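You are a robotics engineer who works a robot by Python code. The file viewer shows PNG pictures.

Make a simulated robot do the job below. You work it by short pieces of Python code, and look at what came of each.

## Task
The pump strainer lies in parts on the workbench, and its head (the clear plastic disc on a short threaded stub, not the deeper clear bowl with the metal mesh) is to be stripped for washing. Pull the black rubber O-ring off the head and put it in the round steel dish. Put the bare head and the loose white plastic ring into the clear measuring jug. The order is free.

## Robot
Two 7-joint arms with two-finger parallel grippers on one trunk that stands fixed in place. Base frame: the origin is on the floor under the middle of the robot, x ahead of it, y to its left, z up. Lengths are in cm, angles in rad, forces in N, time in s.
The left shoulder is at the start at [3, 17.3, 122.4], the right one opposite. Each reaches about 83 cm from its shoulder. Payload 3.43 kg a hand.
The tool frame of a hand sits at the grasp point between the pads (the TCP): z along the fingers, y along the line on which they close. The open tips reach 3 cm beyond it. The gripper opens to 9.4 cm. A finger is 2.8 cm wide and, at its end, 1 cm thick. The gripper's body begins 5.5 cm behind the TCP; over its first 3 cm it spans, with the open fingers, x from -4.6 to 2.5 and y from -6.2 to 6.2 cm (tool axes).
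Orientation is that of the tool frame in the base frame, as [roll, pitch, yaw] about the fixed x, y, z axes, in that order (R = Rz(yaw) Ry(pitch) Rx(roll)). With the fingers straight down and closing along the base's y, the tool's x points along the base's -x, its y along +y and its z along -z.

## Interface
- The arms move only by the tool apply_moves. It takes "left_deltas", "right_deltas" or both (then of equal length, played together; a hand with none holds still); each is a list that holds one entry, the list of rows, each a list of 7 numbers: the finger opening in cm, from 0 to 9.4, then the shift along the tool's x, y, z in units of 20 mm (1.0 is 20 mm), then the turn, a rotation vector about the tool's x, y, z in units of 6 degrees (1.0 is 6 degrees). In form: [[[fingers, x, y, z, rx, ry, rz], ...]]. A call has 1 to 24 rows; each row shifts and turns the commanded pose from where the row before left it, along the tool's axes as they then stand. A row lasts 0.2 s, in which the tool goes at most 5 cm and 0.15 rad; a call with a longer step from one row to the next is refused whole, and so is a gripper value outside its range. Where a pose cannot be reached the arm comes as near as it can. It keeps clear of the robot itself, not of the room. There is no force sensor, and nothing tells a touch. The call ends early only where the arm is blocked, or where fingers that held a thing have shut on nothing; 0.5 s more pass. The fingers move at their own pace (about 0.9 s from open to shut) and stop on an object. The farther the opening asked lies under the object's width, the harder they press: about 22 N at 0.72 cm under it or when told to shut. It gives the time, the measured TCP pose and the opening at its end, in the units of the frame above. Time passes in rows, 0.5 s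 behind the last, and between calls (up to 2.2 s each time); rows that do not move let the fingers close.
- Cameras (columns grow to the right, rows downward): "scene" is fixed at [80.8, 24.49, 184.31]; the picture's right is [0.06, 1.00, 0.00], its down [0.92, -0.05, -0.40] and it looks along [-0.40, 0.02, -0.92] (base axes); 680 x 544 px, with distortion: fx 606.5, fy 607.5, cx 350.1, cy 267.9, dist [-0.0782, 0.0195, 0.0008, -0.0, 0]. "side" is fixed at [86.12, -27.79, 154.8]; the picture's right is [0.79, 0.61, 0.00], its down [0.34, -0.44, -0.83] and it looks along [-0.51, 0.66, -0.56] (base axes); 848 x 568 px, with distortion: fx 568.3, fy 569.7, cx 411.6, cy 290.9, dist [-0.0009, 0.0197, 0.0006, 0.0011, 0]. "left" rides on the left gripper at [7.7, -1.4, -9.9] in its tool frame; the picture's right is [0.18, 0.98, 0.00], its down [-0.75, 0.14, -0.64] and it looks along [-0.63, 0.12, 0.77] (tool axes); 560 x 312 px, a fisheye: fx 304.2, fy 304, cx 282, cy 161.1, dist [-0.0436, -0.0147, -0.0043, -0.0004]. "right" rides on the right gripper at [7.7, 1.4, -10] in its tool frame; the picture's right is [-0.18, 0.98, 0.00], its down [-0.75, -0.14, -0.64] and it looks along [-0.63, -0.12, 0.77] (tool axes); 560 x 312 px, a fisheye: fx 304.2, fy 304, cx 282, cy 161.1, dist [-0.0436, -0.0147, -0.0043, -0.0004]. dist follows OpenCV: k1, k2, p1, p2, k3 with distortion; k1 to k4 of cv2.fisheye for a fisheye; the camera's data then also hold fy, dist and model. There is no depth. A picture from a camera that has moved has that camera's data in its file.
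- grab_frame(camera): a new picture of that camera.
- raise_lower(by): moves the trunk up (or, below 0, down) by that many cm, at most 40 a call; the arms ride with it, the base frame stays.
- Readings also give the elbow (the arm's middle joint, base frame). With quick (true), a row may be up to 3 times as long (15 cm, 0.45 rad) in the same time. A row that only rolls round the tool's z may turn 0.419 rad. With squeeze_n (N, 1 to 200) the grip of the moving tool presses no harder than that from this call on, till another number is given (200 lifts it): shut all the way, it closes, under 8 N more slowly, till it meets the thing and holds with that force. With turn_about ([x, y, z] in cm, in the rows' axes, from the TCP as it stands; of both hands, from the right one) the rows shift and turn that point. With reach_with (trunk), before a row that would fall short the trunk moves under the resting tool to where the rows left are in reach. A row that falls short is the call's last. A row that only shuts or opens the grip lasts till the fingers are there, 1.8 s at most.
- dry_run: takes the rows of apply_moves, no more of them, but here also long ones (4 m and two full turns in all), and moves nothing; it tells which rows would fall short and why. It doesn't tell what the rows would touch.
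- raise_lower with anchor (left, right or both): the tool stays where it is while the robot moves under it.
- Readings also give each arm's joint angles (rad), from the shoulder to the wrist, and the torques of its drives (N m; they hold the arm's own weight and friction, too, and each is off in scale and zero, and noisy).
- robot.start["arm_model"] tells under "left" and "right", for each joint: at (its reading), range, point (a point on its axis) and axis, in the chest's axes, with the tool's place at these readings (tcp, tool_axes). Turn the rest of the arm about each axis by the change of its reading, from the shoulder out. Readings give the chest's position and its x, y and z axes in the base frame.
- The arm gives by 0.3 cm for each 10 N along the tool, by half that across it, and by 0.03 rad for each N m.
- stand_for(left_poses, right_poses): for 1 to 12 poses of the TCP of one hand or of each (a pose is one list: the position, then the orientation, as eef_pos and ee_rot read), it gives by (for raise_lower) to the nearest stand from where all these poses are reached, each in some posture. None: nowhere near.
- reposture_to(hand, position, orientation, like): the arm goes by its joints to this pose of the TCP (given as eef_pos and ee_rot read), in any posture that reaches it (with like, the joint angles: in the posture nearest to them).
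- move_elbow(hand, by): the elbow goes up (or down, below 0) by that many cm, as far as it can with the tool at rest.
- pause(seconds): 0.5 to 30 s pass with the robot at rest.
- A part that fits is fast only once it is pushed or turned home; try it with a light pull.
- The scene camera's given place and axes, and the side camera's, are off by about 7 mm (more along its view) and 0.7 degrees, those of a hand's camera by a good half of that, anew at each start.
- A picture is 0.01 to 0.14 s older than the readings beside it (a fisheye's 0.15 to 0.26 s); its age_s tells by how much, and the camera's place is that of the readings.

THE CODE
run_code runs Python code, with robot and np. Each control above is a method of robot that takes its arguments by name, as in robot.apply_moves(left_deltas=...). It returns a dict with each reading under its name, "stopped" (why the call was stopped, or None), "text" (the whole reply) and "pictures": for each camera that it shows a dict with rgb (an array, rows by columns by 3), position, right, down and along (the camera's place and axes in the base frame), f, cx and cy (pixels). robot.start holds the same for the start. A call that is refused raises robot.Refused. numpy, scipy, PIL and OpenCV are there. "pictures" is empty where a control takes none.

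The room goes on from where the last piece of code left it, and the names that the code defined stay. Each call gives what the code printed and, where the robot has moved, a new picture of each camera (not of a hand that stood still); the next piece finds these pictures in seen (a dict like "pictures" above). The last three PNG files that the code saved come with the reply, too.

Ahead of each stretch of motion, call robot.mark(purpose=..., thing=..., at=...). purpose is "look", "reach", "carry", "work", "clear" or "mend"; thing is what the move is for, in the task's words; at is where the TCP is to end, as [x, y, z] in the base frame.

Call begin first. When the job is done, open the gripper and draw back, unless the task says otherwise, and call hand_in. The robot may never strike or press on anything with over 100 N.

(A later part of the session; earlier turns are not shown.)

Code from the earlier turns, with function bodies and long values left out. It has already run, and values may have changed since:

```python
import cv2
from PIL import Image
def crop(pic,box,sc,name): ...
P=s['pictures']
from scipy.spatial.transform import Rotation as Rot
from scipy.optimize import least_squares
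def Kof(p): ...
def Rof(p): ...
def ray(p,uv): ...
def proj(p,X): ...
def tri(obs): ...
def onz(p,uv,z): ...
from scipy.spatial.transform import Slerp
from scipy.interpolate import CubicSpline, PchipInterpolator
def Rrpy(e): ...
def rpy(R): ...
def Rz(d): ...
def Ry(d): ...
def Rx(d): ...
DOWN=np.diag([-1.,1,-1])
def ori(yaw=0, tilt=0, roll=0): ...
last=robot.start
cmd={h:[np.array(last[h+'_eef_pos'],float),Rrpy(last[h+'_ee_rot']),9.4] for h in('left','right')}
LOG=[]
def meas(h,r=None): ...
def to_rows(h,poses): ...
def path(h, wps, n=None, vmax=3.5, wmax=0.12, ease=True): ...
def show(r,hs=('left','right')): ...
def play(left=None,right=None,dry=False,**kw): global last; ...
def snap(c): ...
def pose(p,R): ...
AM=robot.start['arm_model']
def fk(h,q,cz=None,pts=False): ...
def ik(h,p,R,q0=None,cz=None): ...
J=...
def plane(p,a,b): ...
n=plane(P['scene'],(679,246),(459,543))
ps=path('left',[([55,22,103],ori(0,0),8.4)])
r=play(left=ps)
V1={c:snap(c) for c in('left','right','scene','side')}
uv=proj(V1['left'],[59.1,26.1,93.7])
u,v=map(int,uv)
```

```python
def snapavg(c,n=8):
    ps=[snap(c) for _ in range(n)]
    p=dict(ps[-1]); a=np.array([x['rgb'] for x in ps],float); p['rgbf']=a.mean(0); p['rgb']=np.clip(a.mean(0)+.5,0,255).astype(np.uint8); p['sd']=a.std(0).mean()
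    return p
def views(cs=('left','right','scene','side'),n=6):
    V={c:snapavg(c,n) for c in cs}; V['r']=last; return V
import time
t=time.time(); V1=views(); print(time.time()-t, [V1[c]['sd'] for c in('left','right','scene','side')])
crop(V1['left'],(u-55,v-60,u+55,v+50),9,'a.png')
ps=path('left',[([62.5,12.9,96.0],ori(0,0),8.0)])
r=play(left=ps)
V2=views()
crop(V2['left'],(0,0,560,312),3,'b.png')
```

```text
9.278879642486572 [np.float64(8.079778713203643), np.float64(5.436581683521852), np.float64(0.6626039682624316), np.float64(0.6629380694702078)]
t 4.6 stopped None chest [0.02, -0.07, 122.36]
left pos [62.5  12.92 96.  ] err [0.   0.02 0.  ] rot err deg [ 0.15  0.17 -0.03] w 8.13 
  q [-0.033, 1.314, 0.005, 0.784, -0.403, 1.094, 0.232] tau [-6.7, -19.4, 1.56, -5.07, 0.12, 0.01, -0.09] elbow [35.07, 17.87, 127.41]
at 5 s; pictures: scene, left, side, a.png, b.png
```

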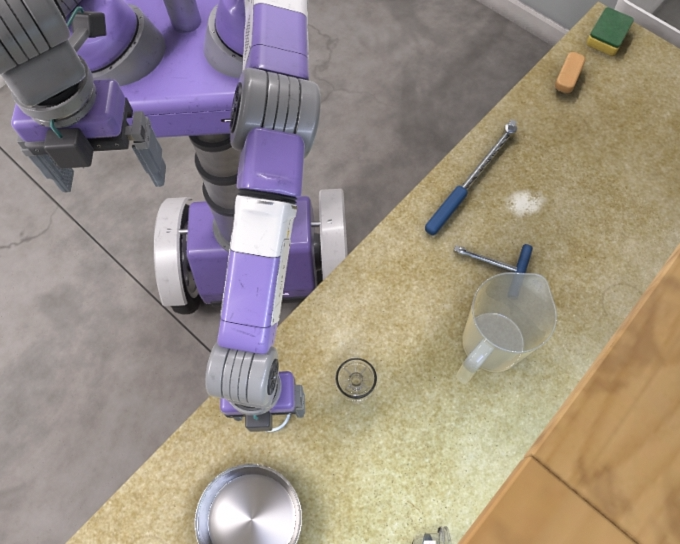

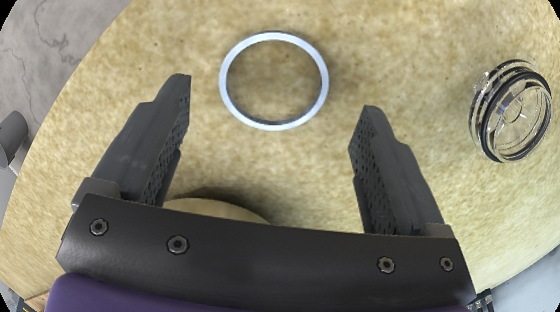

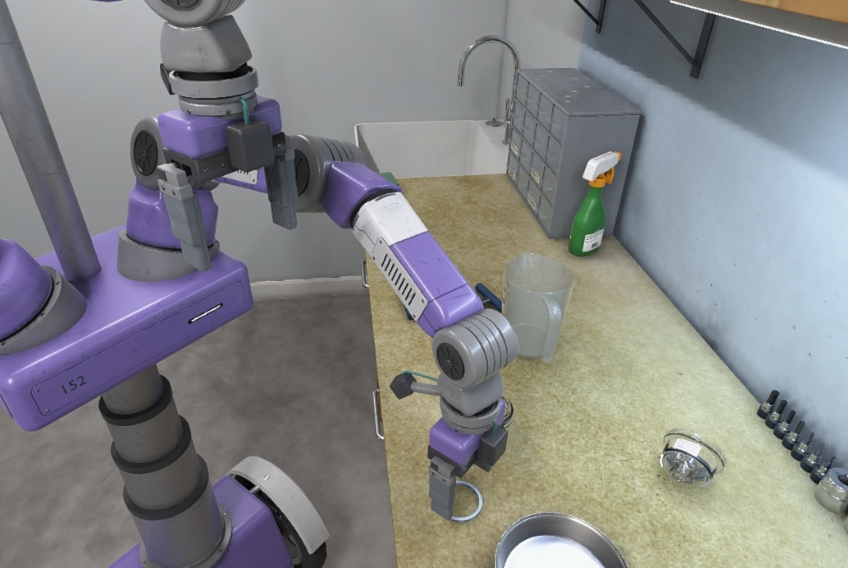

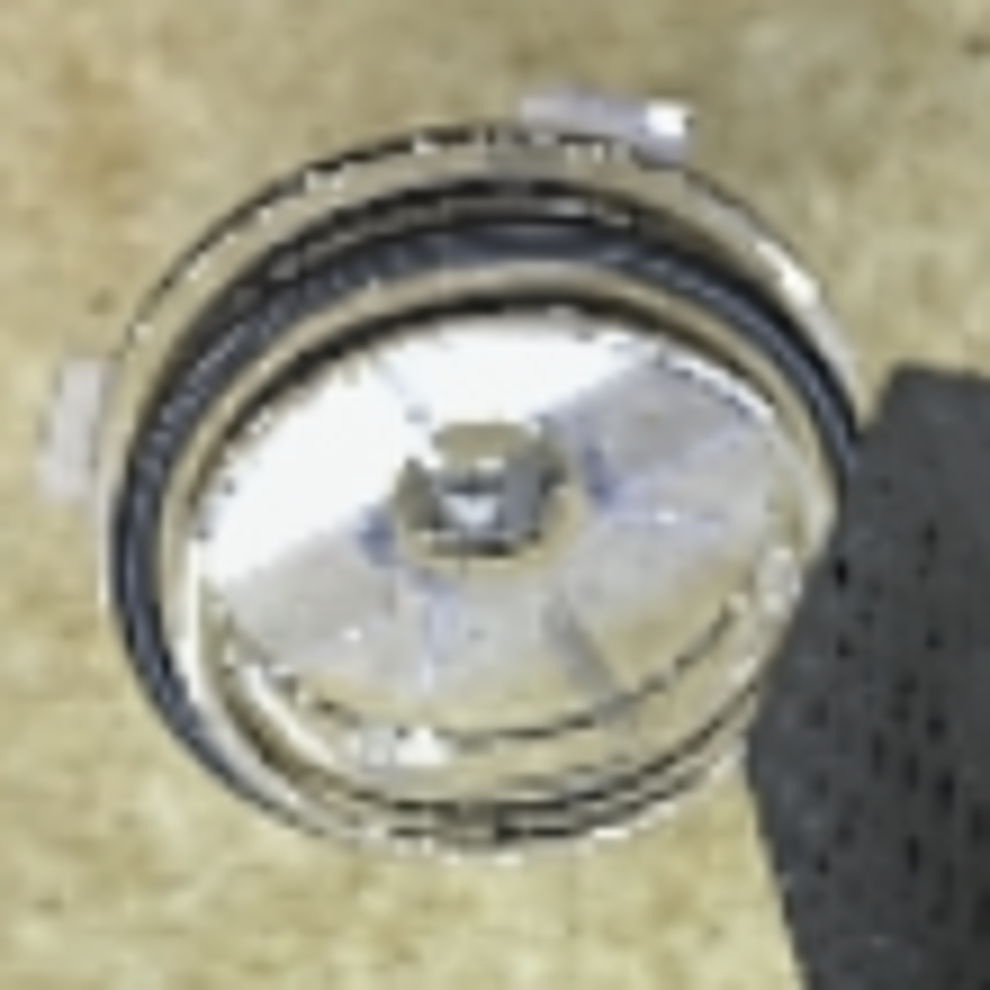

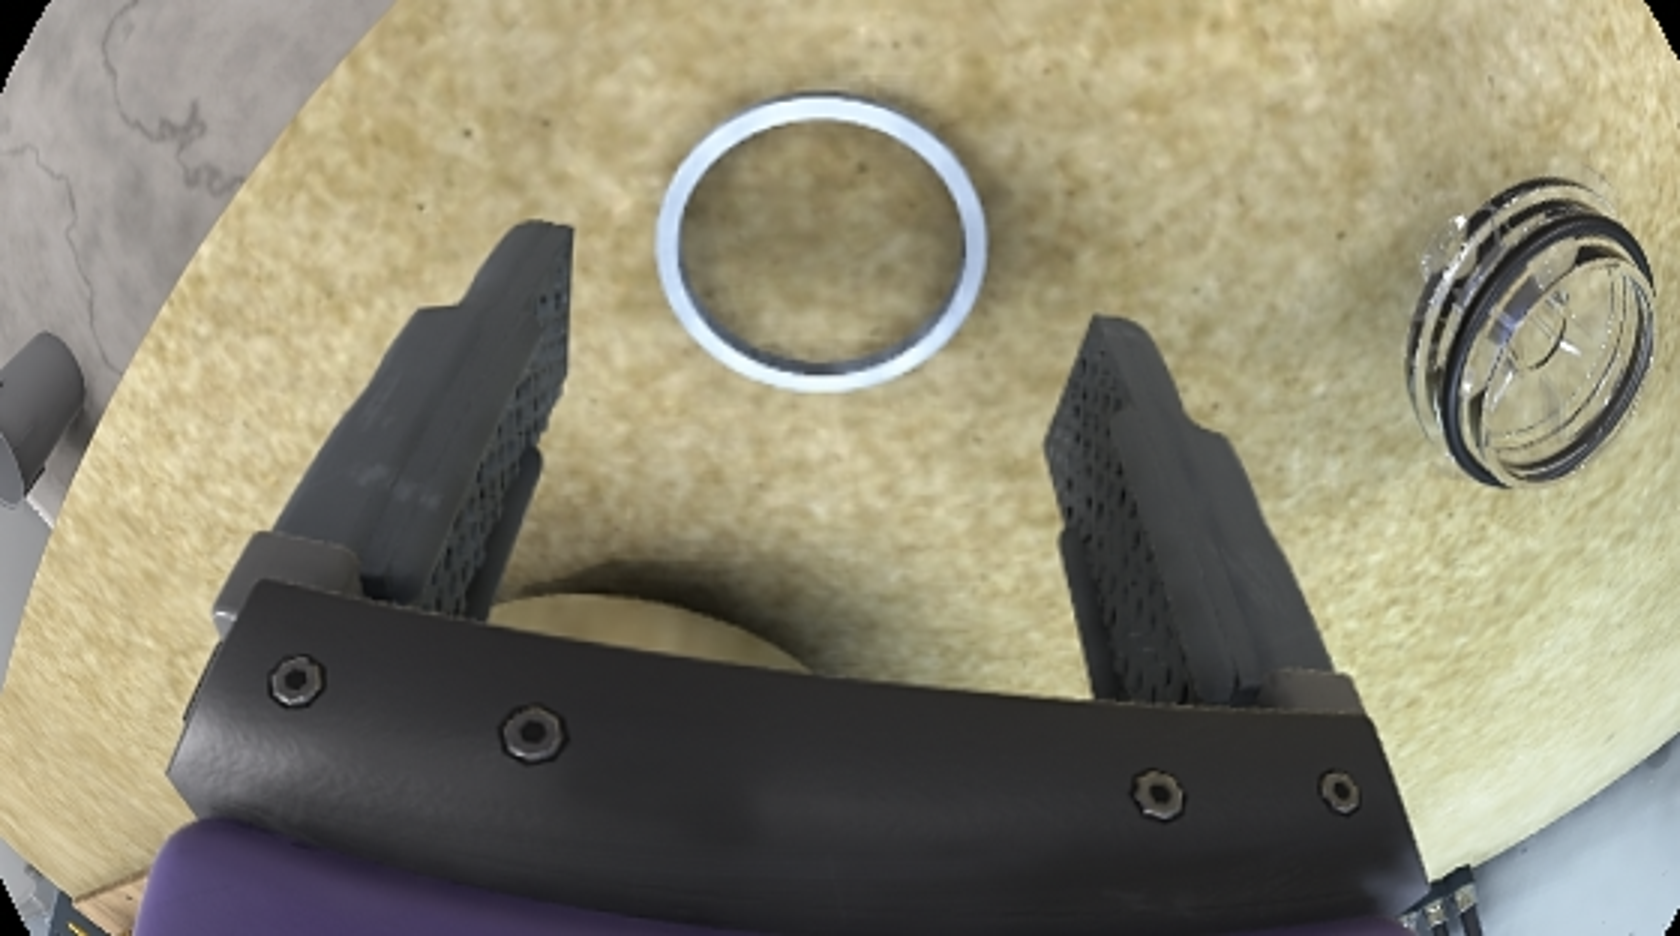

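```python
def rect(p,x0,x1,y0,y1,z,res=0.1):
    xs=np.arange(x0,x1,res);ys=np.arange(y0,y1,res)
    X,Y=np.meshgrid(xs,ys,indexing='ij')
    W=np.c_[X.ravel(),Y.ravel(),np.full(X.size,z)]
    uv=proj(p,W).astype(np.float32); uv[((W-p['position'])@p['along'])<1]=-10
    return cv2.remap(p['rgb'],uv[:,0].reshape(X.shape),uv[:,1].reshape(X.shape),cv2.INTER_CUBIC)
V0=dict(P);V0['r']=robot.start
ims=[rect(p,35,85,0,55,90.0) for p in(V1['scene'],V0['side'],V0['left'],V1['left'],V2['left'],V1['right'])]
Image.fromarray(np.vstack([np.hstack(ims[:3]),np.hstack(ims[3:])])).save('a.png')
crop(V2['left'],(150,60,220,160),10,'b.png')
crop(V2['left'],(330,90,400,190),10,'c.png')
def tool2w(h,r,X): p,R=meas(h,r); return np.array(X)@R.T+p
for sy in(-1,1):
  for sx in(1,-1): print(sy,sx,proj(V2['left'],tool2w('left',V2['r'],[sx*1.25,sy*8.13/2,3])))
```

```text
-1 1 [204.17  80.85]
-1 -1 [201.9  123.68]
1 1 [366.64 108.09]
1 -1 [351.68 146.6 ]
at 5 s; pictures: a.png, b.png, c.png
```

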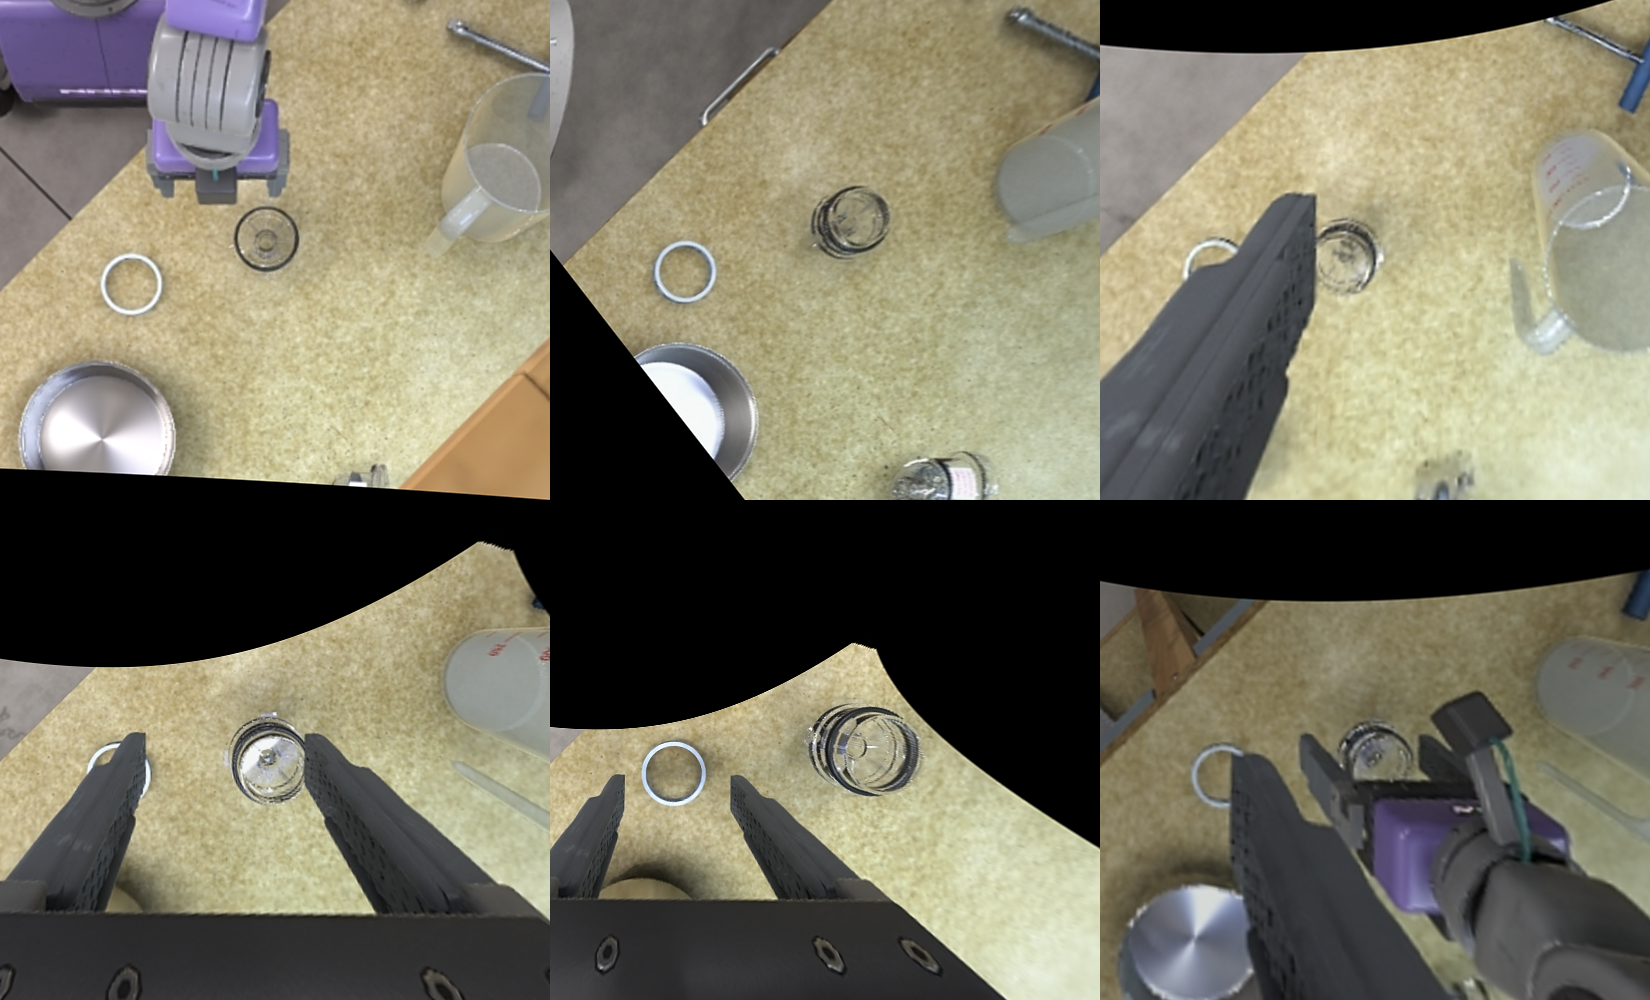

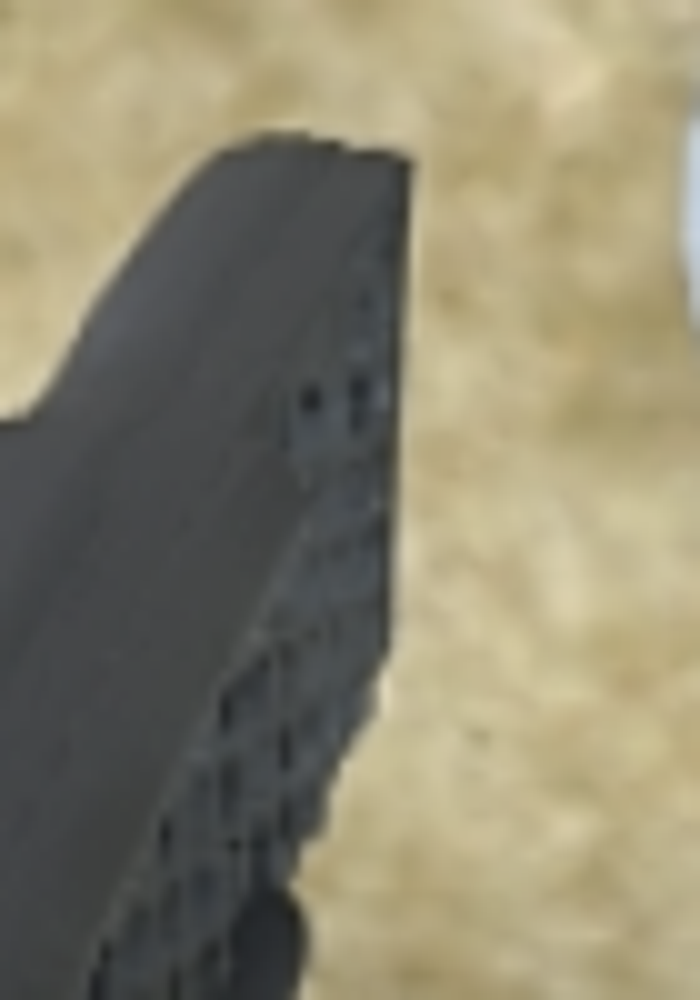

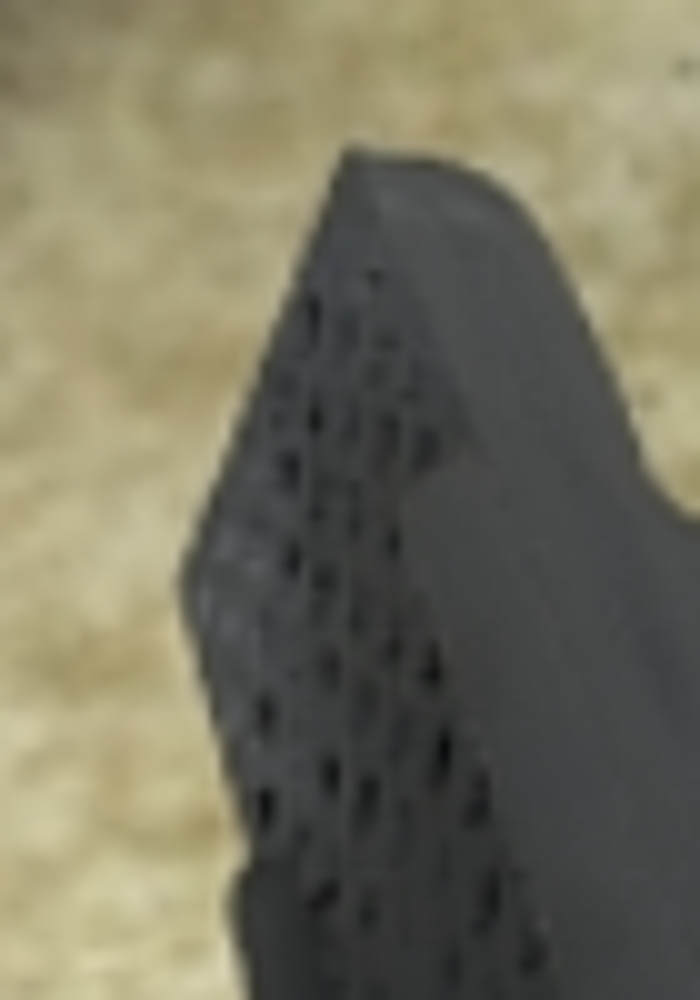

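```python
CAL={c:np.zeros(6) for c in('left','right','scene','side')}
def fix(p,c,x=None):
    x=CAL[c] if x is None else x
    R=Rof(p); q=dict(p); q['position']=p['position']+R.T@x[:3]
    R2=Rot.from_rotvec(np.radians(x[3:6])).as_matrix().T@R
    q['right'],q['down'],q['along']=R2; return q
def hp(im,s1=1.0,s2=6):
    g=im.astype(np.float32)@np.array([.2,.4,.4],np.float32); return cv2.GaussianBlur(g,(0,0),s1)-cv2.GaussianBlur(g,(0,0),s2)
def benchmask(im):
    f=cv2.GaussianBlur(im,(0,0),1).astype(float)
    return ((f[...,0]-f[...,2])>12)&(f[...,1]>70)&(abs(f[...,0]-f[...,1])<32)
BOX=(25,90,-5,70)
def matches(pa,pb,z,S=20,H=18,step=24,thr=0.55):
    A=rect(pa,*BOX,z);B=rect(pb,*BOX,z);a=hp(A);b=hp(B);ma=benchmask(A);mb=benchmask(B);out=[]
    for i in range(H+S,a.shape[0]-H-S,step):
        for j in range(H+S,a.shape[1]-H-S,step):
            if not ma[i-H-4:i+H+5,j-H-4:j+H+5].all() or not mb[i-H-4:i+H+5,j-H-4:j+H+5].all(): continue
            c=cv2.matchTemplate(b[i-H-S:i+H+S+1,j-H-S:j+H+S+1],a[i-H:i+H+1,j-H:j+H+1],cv2.TM_CCOEFF_NORMED)
            k,l=np.unravel_index(c.argmax(),c.shape)
            if c[k,l]<thr or min(k,l)==0 or max(k,l)==2*S: continue
            dk=.5*(c[k-1,l]-c[k+1,l])/(c[k-1,l]-2*c[k,l]+c[k+1,l]);dl=.5*(c[k,l-1]-c[k,l+1])/(c[k,l-1]-2*c[k,l]+c[k,l+1])
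            out.append(np.r_[proj(pa,[BOX[0]+i*.1,BOX[2]+j*.1,z]),proj(pb,[BOX[0]+(i+k+dk-S)*.1,BOX[2]+(j+l+dl-S)*.1,z])])
    return np.array(out)
PICS=[('scene',V1['scene']),('side',V0['side']),('left',V0['left']),('left',V1['left']),('left',V2['left']),('right',V0['right']),('right',V1['right'])]
M={}
def matchall(z,**kw):
    for i in range(len(PICS)):
        for j in range(i+1,len(PICS)):
            if (i,j) in M: continue
            m=matches(fix(PICS[i][1],PICS[i][0]),fix(PICS[j][1],PICS[j][0]),z,**kw); M[i,j]=m
    print({k:len(v) for k,v in M.items()})
matchall(90.0)
CS=('left','right','scene','side')
def BA(extra=None,nx=0,x0e=()):
    global ZB,PV
    n=len(PICS)
    def f(x):
        cal={c:x[6*k:6*k+6] for k,c in enumerate(CS)}; z=x[24]; pv=x[25:25+6*n].reshape(n,6)
        ps=[fix(p,c,cal[c]+(pv[k] if c in('left','right') else 0)) for k,(c,p) in enumerate(PICS)]
        res=[]
        for (i,j),m in M.items():
            if len(m)<3: continue
            e=(onz(ps[i],m[:,:2],z)-onz(ps[j],m[:,2:],z))[:,:2]/0.04
            e=e/np.sqrt(np.sqrt(1+(e**2).sum(1)/2))[:,None]**1.6
            res.append(e.ravel())
        for c in CS:
            s=(0.25,0.3) if c in('left','right') else (0.5,0.5)
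            res.append(cal[c]/np.r_[s[0],s[0],s[0]*1.6,[s[1]]*3])
        res.append((pv/np.r_[[.03]*3,[.06]*3]).ravel())
        if extra: res.append(extra(cal,z,x[25+6*n:]))
        return np.concatenate(res)
    x0=np.r_[np.concatenate([CAL[c] for c in CS]),ZB,np.zeros(6*n),x0e]
    s=least_squares(f,x0); x=s.x
    cov=np.linalg.inv(s.jac.T@s.jac); sd=np.sqrt(np.diag(cov))
    for k,c in enumerate(CS): CAL[c]=x[6*k:6*k+6]; print(c,CAL[c],'sd',sd[6*k:6*k+6])
    ZB=x[24]; PV=x[25:25+6*n].reshape(n,6); print('ZB',ZB,sd[24],'rms',np.sqrt(np.mean(s.fun**2)),'extra',x[25+6*n:],sd[25+6*n:]); print(PV)
    return s
ZB=90.0
s=BA()
```

```text
{(0, 1): 166, (0, 2): 119, (0, 3): 41, (0, 4): 25, (0, 5): 93, (0, 6): 27, (1, 2): 140, (1, 3): 47, (1, 4): 44, (1, 5): 123, (1, 6): 38, (2, 3): 45, (2, 4): 32, (2, 5): 121, (2, 6): 44, (3, 4): 2, (3, 5): 40, (3, 6): 22, (4, 5): 43, (4, 6): 0, (5, 6): 70}
left [ 0.03 -0.01  0.51 -0.11  0.4  -0.32] sd [0.16 0.17 0.22 0.04 0.06 0.06]
right [ 0.12  0.11 -0.15  0.08  0.31 -0.48] sd [0.16 0.17 0.22 0.05 0.06 0.07]
scene [-0.26 -0.47  0.22  0.48 -0.29  0.13] sd [0.18 0.22 0.19 0.05 0.05 0.07]
side [-0.48  0.04 -0.6  -0.07 -0.31 -0.64] sd [0.19 0.21 0.18 0.01 0.06 0.04]
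ZB 90.20037172775281 0.2092807733113353 rms 0.34460292679387006 extra [] []
[[ 0.   -0.    0.   -0.   -0.   -0.  ]
 [ 0.   -0.    0.    0.   -0.   -0.  ]
 [ 0.01  0.02 -0.01 -0.09 -0.01  0.02]
 [-0.03 -0.03  0.09  0.11 -0.05 -0.05]
 [ 0.02  0.01 -0.08 -0.02  0.08  0.02]
 [ 0.   -0.   -0.02  0.   -0.   -0.  ]
 [ 0.    0.01  0.02 -0.    0.01 -0.01]]
at 5 s; pictures: none, as the robot has not moved
```

```python
from PIL import ImageDraw
def overlay(p,box,sc,lines=(),pts=(),gamma=1.0):
    a=p['rgb'] if gamma==1 else (255*(p['rgb']/255.)**gamma).astype(np.uint8)
    im=Image.fromarray(a).crop(box); im=im.resize((im.width*sc,im.height*sc),Image.BICUBIC); d=ImageDraw.Draw(im)
    T=lambda X:[tuple(x) for x in (proj(p,X).reshape(-1,2)+.5-np.array(box[:2]))*sc]
    for L in lines:
        col='red'
        if isinstance(L,tuple): L,col=L
        d.line(T(L),fill=col,width=1)
    for X in pts:
        u,v=T(X)[0]; d.ellipse((u-3,v-3,u+3,v+3),outline='cyan')
    return im
def fing(h,r,hw=1.3,tz=3.0,dw=0):
    w=r[h+'_width']/2+dw/2; L=[]
    for s in(-1,1):
        L.append(tool2w(h,r,[[hw,s*w,0],[hw,s*w,tz],[-hw,s*w,tz],[-hw,s*w,0]]))
        L.append((tool2w(h,r,[[hw,s*w,tz],[hw,s*(w+1),tz],[-hw,s*(w+1),tz],[-hw,s*w,tz]]),'yellow'))
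    return L
def around(p,X,a,b=None):
    u,v=np.round(proj(p,X)).astype(int); b=b or a; return (u-a,v-b,u+a,v+b)
def tile(ims,nc,name):
    w=max(i.width for i in ims);h=max(i.height for i in ims);o=Image.new('RGB',(w*nc,h*((len(ims)+nc-1)//nc)))
    for k,i in enumerate(ims): o.paste(i,(k%nc*w,k//nc*h))
    o.save(name)
ims=[]
for V,h in((V0,'left'),(V1,'left'),(V2,'left')):
    p=fix(V['side'],'side'); ims.append(overlay(p,around(p,tool2w(h,V['r'],[0,0,1.5]),42,35),9,fing(h,V['r'])))
p=fix(V1['side'],'side'); ims.append(overlay(p,around(p,tool2w('right',V1['r'],[0,0,1.5]),63,52),6,fing('right',V1['r'])))
tile(ims,2,'a.png')
ims=[]
for V,h in((V0,'left'),(V1,'left'),(V1,'right')):
    p=fix(V[h],h); ims.append(overlay(p,(140,60,420,170),5,fing(h,V['r']),gamma=.7))
tile(ims,1,'b.png')
```

```text
at 5 s; pictures: a.png, b.png
```

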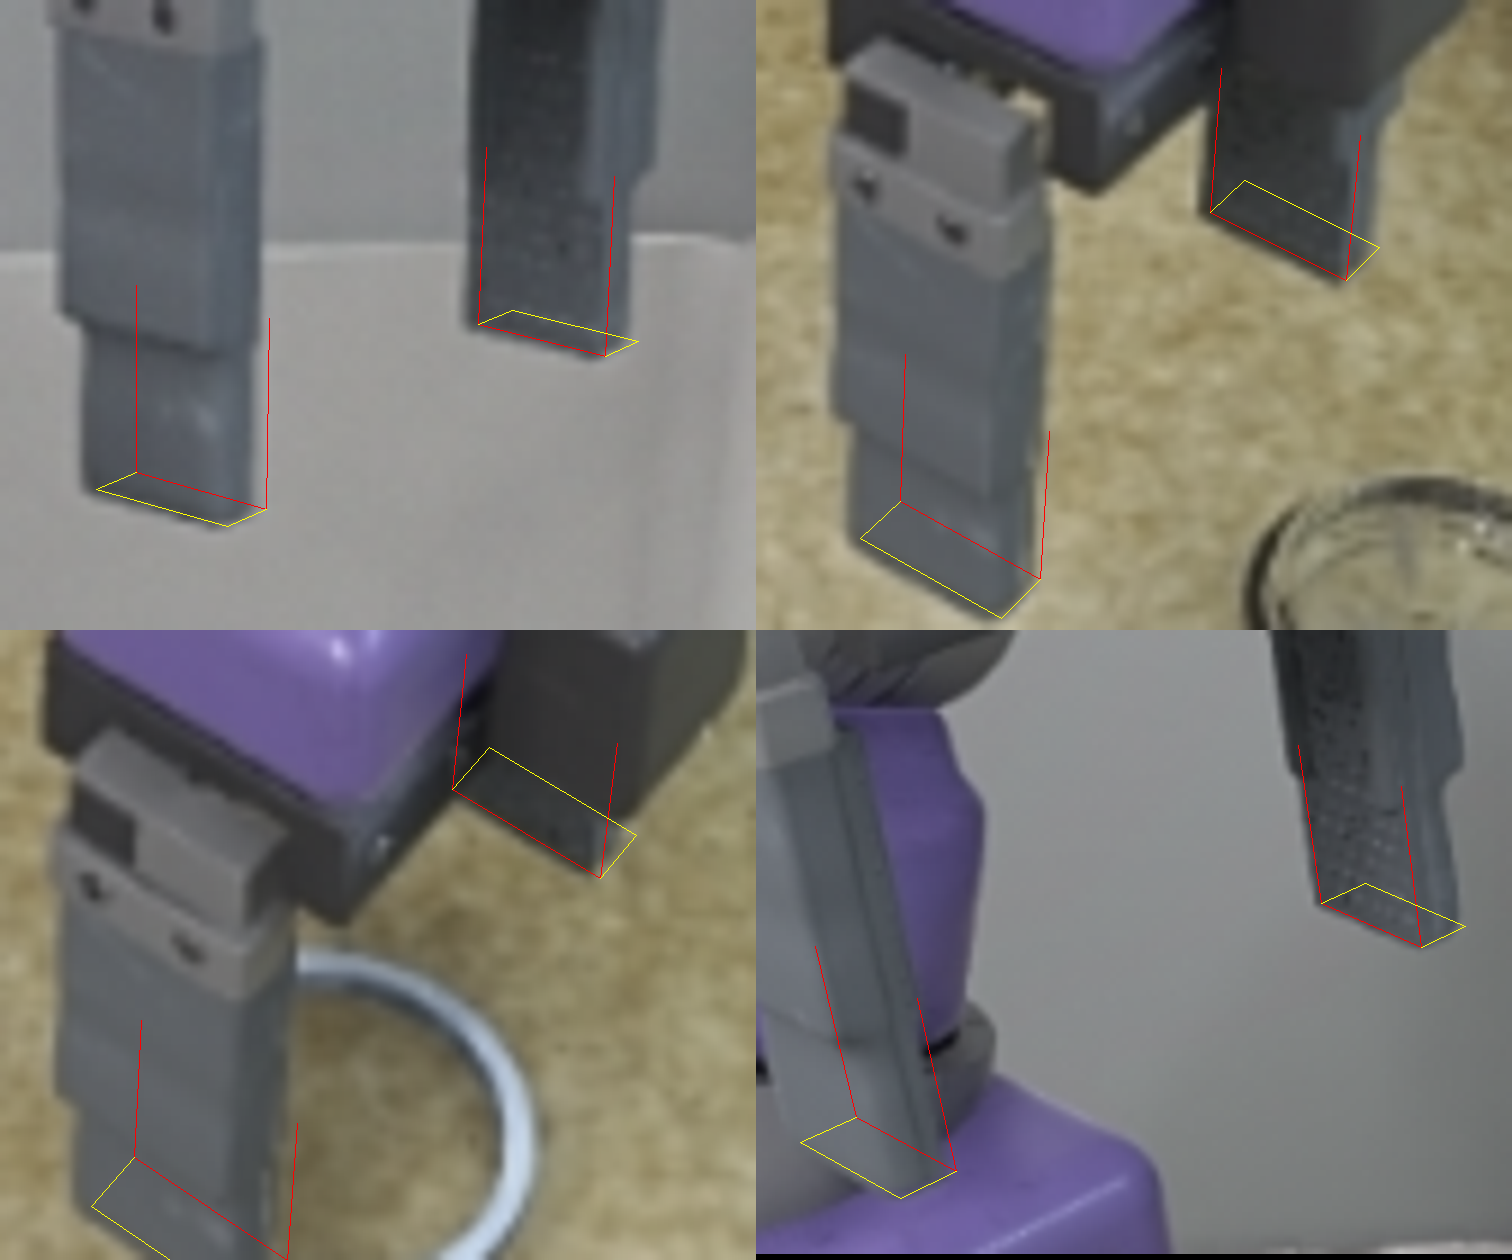

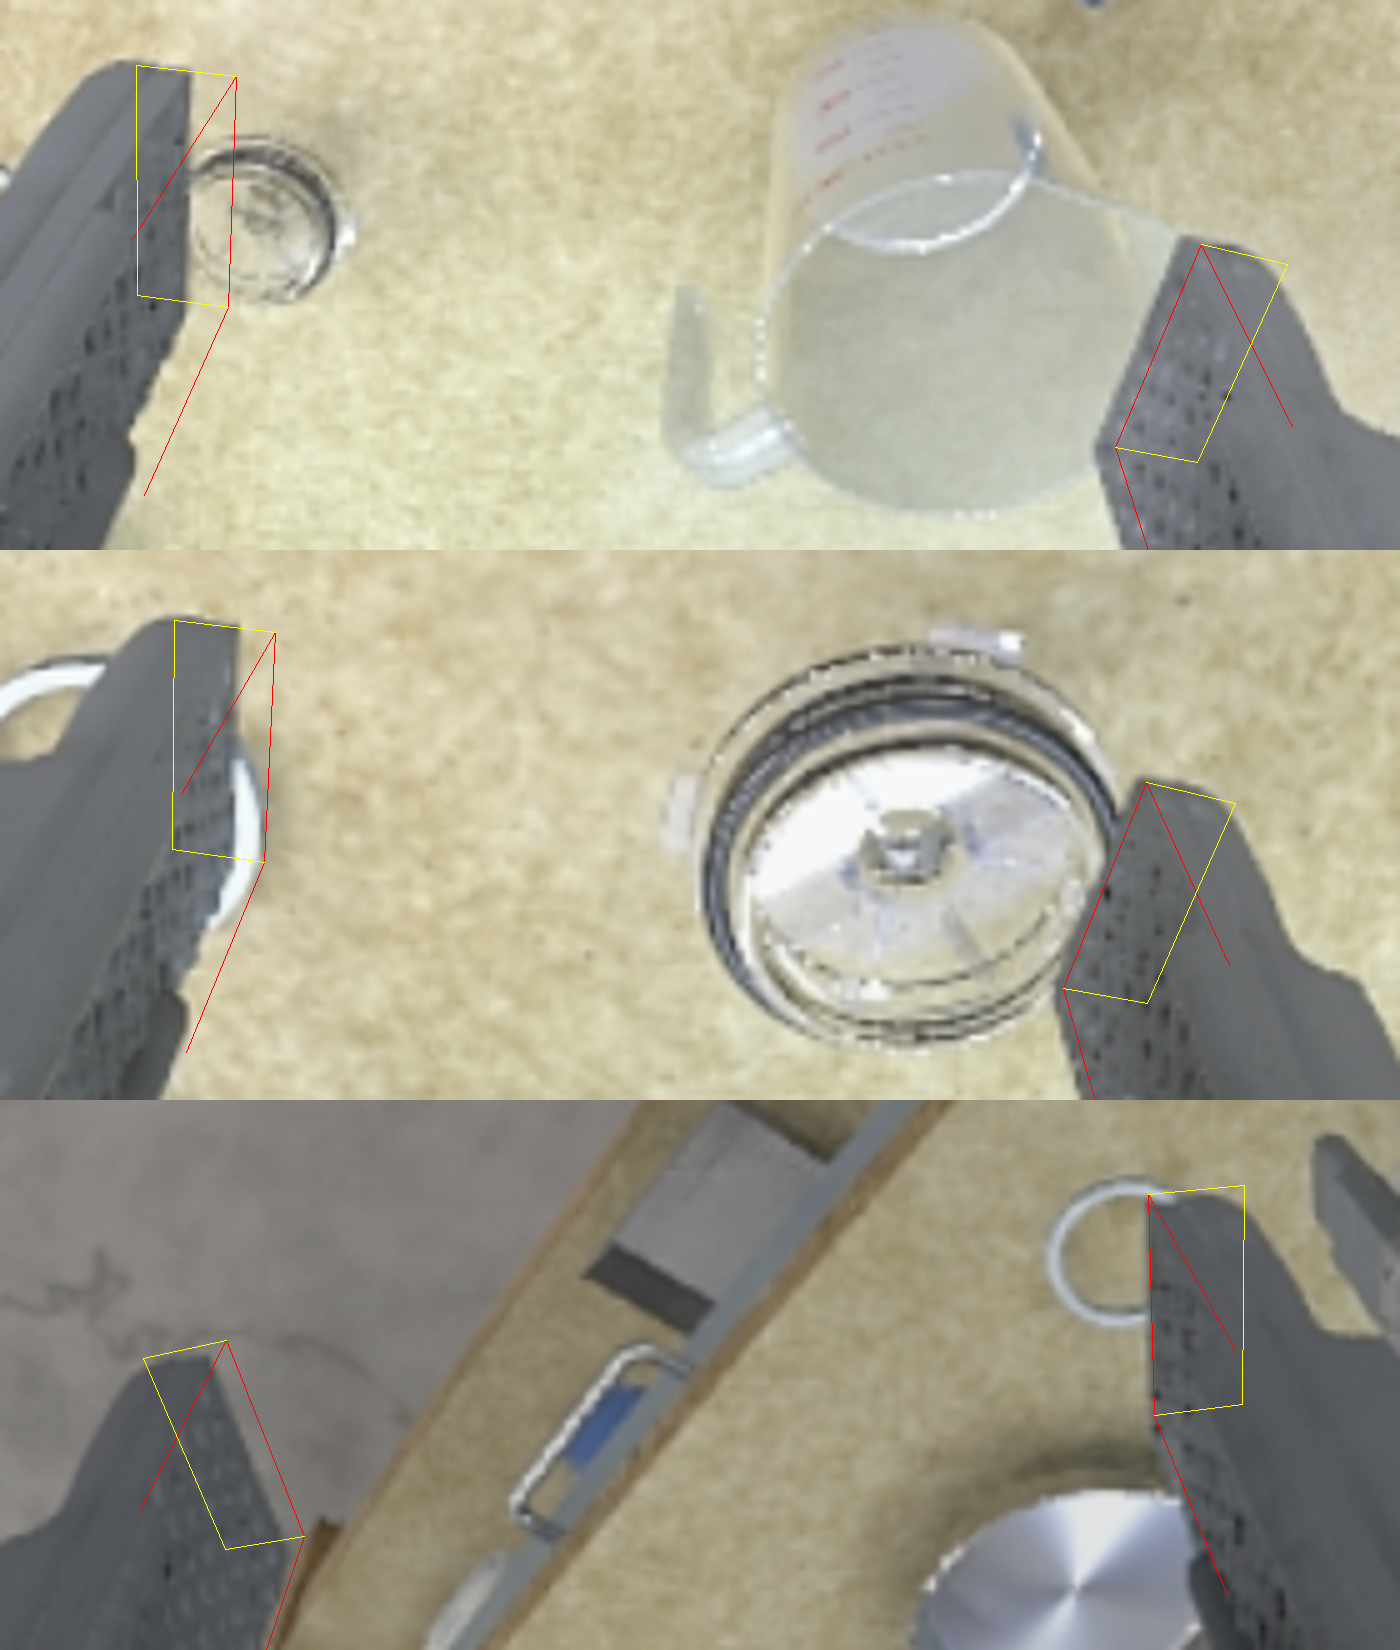

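```python
FO=[] # cam, pic, hand, reading, sy, sx, uv, sigma, idx of width
def addf(c,V,h,k,lst,sg):
    for sy,sx,uv in lst: FO.append((c,V[c],h,V['r'],sy,sx,np.array(uv),sg,k))
addf('left',V0,'left',0,[(-1,1,(177.5,73.1)),(-1,-1,(176.9,121.9)),(1,1,(375.7,106.3)),(1,-1,(357.9,148.9))],0.7)
addf('left',V1,'left',1,[(-1,1,(187.5,74.5)),(1,1,(368.1,104.7)),(1,-1,(350.5,147.9))],0.7)
addf('left',V2,'left',2,[(-1,1,(190.7,75.1)),(-1,-1,(188.5,125.0)),(1,1,(364.2,104.2)),(1,-1,(347.4,148.3))],0.7)
addf('right',V1,'right',3,[(-1,1,(181.3,110.3)),(1,1,(369.1,78.7)),(1,-1,(370.1,125.5))],0.8)
for V,h,k,sc,o in((V0,'left',0,9,[(-15,2),(-2,4)]),(V1,'left',1,9,[(-13,0),(-4,4)]),(V2,'left',2,9,[(-6,0),(-2,4)]),(V1,'right',3,6,[(-4,1),(2,2)])):
    p=fix(V['side'],'side'); w=V['r'][h+'_width']/2
    addf('side',V,h,k,[(1,sx,proj(p,tool2w(h,V['r'],[sx*1.3,w,3]))+np.array(d)/sc) for sx,d in zip((1,-1),o)],0.5)
def extra(cal,z,e):
    hw,tz=e[:2];dw=e[2:6];res=[]
    for c,p,h,r,sy,sx,uv,sg,k in FO:
        res+=list((proj(fix(p,c,cal[c]),tool2w(h,r,[sx*hw,sy*(r[h+'_width']+dw[k])/2,tz]))-uv)/sg)
    return np.r_[res,(tz-3)/0.05,(hw-1.4)/0.1,dw/0.15]
M={};matchall(ZB,S=6,step=20)
s=BA(extra,6,[1.4,3,0,0,0,0]); print(extra(CAL,ZB,s.x[-6:]))
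def circ(c,r,n=72,R=np.eye(3)):
    t=np.linspace(0,2*np.pi,n+1); return np.array(c)+(r*np.c_[np.cos(t),np.sin(t),0*t])@R.T
# white ring top face: bright bluish pixels
def ringpix(p,box):
    a=p['rgb'].astype(float); m=((a[...,2]-a[...,0])>5)&(a[...,2]>175); v,u=np.nonzero(m)
    k=(u>box[0])&(u<box[2])&(v>box[1])&(v<box[3]); return np.c_[u[k],v[k]].astype(float)
ob=[(fix(V2['left'],'left',CAL['left']+PV[4]),(210,20,340,140)),(fix(V1['scene'],'scene'),(245,385,297,438)),(fix(V1['side'],'side'),(430,475,490,528))]
for z in(ZB,ZB+.2,ZB+.4):
  for p,b in ob:
    W=onz(p,ringpix(p,b),z)[:,:2]
    f=least_squares(lambda x:np.linalg.norm(W-x[:2],axis=1)-x[2],[62,13,3]); print(round(z,2),f.x,np.percentile(f.fun+f.x[2],[1,99]))
```

```text
{(0, 1): 244, (0, 2): 190, (0, 3): 78, (0, 4): 30, (0, 5): 130, (0, 6): 48, (1, 2): 224, (1, 3): 74, (1, 4): 56, (1, 5): 189, (1, 6): 61, (2, 3): 65, (2, 4): 42, (2, 5): 188, (2, 6): 69, (3, 4): 3, (3, 5): 58, (3, 6): 33, (4, 5): 56, (4, 6): 1, (5, 6): 107}
left [ 0.32 -0.01  0.57 -0.13  0.37 -0.24] sd [0.01 0.03 0.05 0.04 0.04 0.05]
right [ 0.3   0.01 -0.21  0.08  0.23 -0.42] sd [0.02 0.04 0.05 0.04 0.05 0.05]
scene [-0.07 -0.47  0.15  0.48 -0.24  0.19] sd [0.07 0.07 0.07 0.04 0.04 0.04]
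side [-0.42 -0.04 -0.53 -0.08 -0.25 -0.6 ] sd [0.06 0.05 0.06 0.01 0.04 0.03]
ZB 90.10594270370476 0.05727440226831415 rms 0.3576052718507323 extra [1.37 3.   0.16 0.25 0.2  0.25] [0.01 0.05 0.04 0.04 0.04 0.05]
[[ 0.    0.   -0.    0.   -0.    0.  ]
 [ 0.   -0.    0.    0.    0.   -0.  ]
 [ 0.03  0.04 -0.05 -0.08 -0.04  0.  ]
 [-0.07 -0.05  0.09  0.11 -0.07 -0.06]
 [-0.02 -0.01 -0.07 -0.01  0.04  0.  ]
 [ 0.04  0.01 -0.02 -0.    0.04 -0.  ]
 [ 0.04  0.01  0.02 -0.01  0.06 -0.01]]
[ 2.06  0.45  1.86  0.31  1.64  0.85  1.44  1.69 -2.29 -0.14 -2.4   0.11 -1.94  0.76  0.55 -0.42  1.16 -2.21  0.6   0.03  0.13 -0.36 -2.06 -1.16 -1.04  0.41
 -0.63 -0.14  1.01 -0.22 -0.34 -0.28  1.16 -0.22  0.82 -0.3  -0.49 -0.18  0.43 -0.01 -0.55 -0.11 -0.69  0.35 -0.05 -0.29  1.08  1.64  1.36  1.69]
90.11 [62.36 12.75  2.92] [2.72 3.11]
90.11 [62.09 12.67  2.84] [2.72 2.95]
90.11 [61.96 12.97  2.85] [2.65 3.04]
90.31 [62.26 12.74  2.88] [2.69 3.07]
90.31 [62.13 12.69  2.83] [2.71 2.94]
90.31 [62.03 12.84  2.84] [2.65 3.03]
90.51 [62.17 12.73  2.84] [2.65 3.03]
90.51 [62.17 12.72  2.83] [2.71 2.93]
90.51 [62.11 12.72  2.83] [2.64 3.02]
at 5 s; pictures: none, as the robot has not moved
```

```python
def fitcirc(obs,x0):
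    def f(x):
        return np.concatenate([np.linalg.norm(onz(p,np.array(uv,float),x[2])[:,:2]-x[:2],axis=1)-x[3] for p,uv in obs])
    s=least_squares(f,x0); return s.x,s.fun
sc_=fix(V1['scene'],'scene');sd_=fix(V0['side'],'side');l0=fix(V0['left'],'left')
c3=lambda L:[(180+x/3-.5,240+y/3-.5) for x,y in L]
b3=lambda L:[(400+x/3-.5,230+y/3-.5) for x,y in L]
l5=lambda L:[(140+x/5-.5,60+y/5-.5) for x,y in L]
JR,e=fitcirc([(sc_,c3([(877,210),(895,150),(940,107),(1128,235),(1090,312),(1020,337),(950,322),(895,270)])),(sd_,b3([(312,125),(330,157),(380,182),(450,188),(505,170),(527,138)])),(l0,l5([(762,340),(800,250),(880,195),(945,178),(850,482),(960,515),(1060,490)]))],[53,49,104,6]);print(JR,e)
DR,e=fitcirc([(sc_,c3([(47,850),(75,760),(135,693),(215,672),(300,703),(355,775),(366,840)])),(sd_,b3([(285,980),(320,905),(380,858),(450,847),(560,872),(640,935),(685,1010)]))],[79,10,94,7.5]);print(DR,e)
ims=[]
for p,sc in((sc_,6),(sd_,6),(l0,6)):
    ims.append(overlay(p,around(p,[JR[0],JR[1],97],65,70),sc,[circ(JR[:3],JR[3]),circ([JR[0],JR[1],ZB],4.8)]))
p=fix(V1['left'],'left');ims.append(overlay(p,(400,40,560,250),4,[circ(JR[:3],JR[3]),circ([JR[0],JR[1],ZB],4.8)]))
tile(ims,2,'a.png')
```

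```text
[ 52.82  48.68 104.47   5.88] [ 0.12 -0.03  0.09 -0.07  0.04  0.1   0.21  0.18 -0.12 -0.02  0.02 -0.13 -0.19  0.25 -0.03  0.08 -0.01 -0.07 -0.39 -0.04  0.03]
[77.67  9.95 94.36  7.41] [ 0.01 -0.15  0.1   0.06 -0.08 -0.03  0.    0.14 -0.08 -0.01 -0.08  0.1   0.06 -0.04]
at 5 s; pictures: a.png
```

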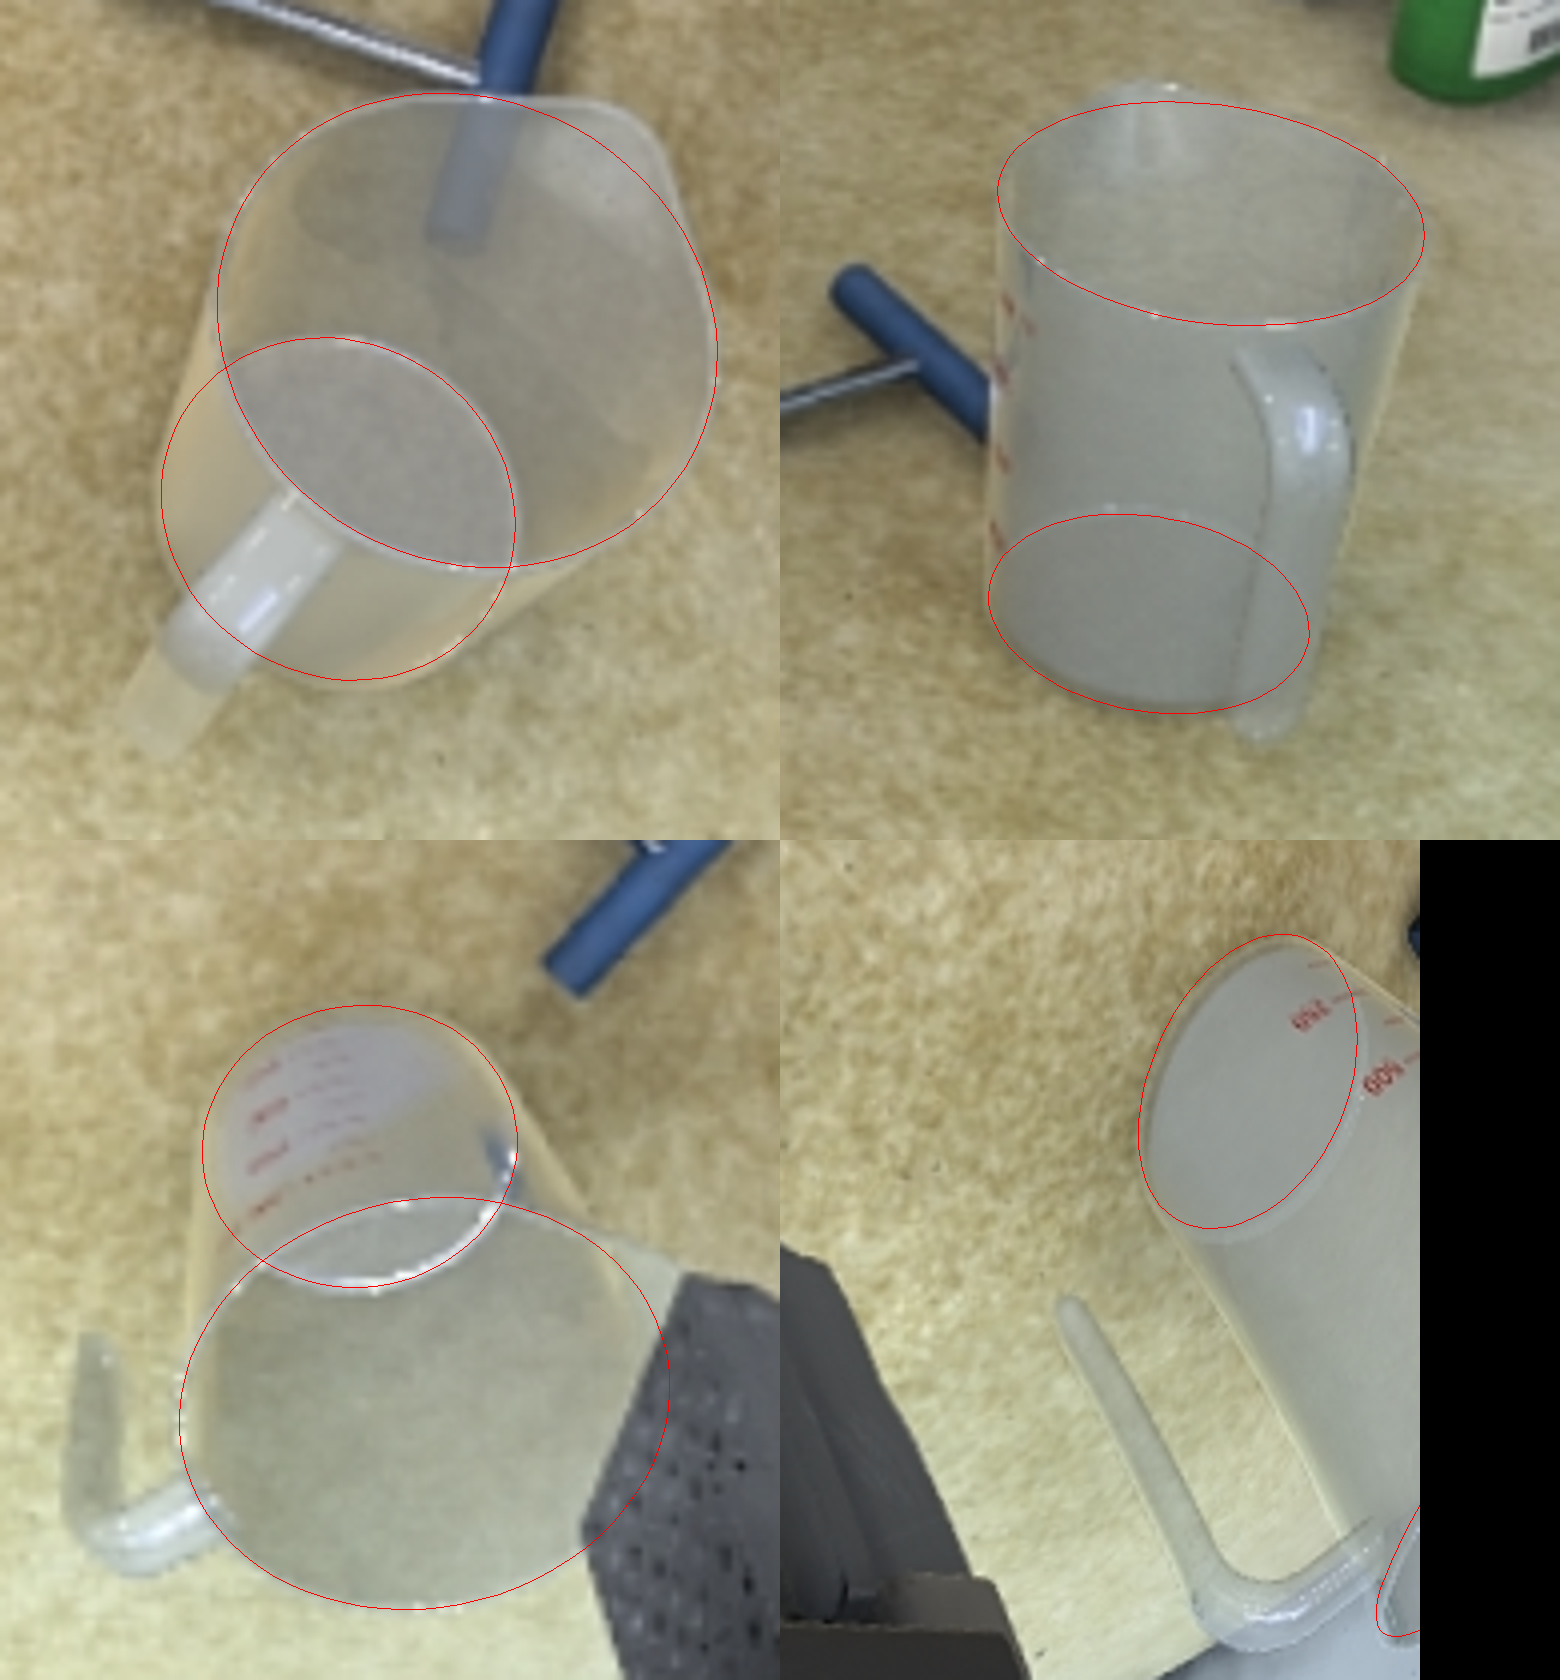

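```python
robot.mark(purpose='reach',thing='loose white plastic ring',at=[62.15,12.72,93.17])
R0=ori(0,0)
ps=path('left',[([62.15,12.72,93.17],R0,7.2)],n=3)
ps+=[(ps[-1][0],R0,0.0)]
r=play(left=ps,squeeze_n=10)
V3=views(('left','side'),4)
crop(V3['left'],(0,0,560,312),3,'b.png')
```

```text
t 7.1 stopped None chest [0.02, -0.07, 122.36]
left pos [62.01 12.73 93.12] err [-0.14  0.01 -0.05] rot err deg [ 0.15  0.29 -0.03] w 5.95 
  q [-0.023, 1.36, -0.002, 0.782, -0.407, 1.049, 0.236] tau [-6.65, -19.01, 1.69, -5.8, 0.13, 0.03, -0.12] elbow [35.46, 17.85, 125.95]
at 7 s; pictures: scene, left, side, b.png
```

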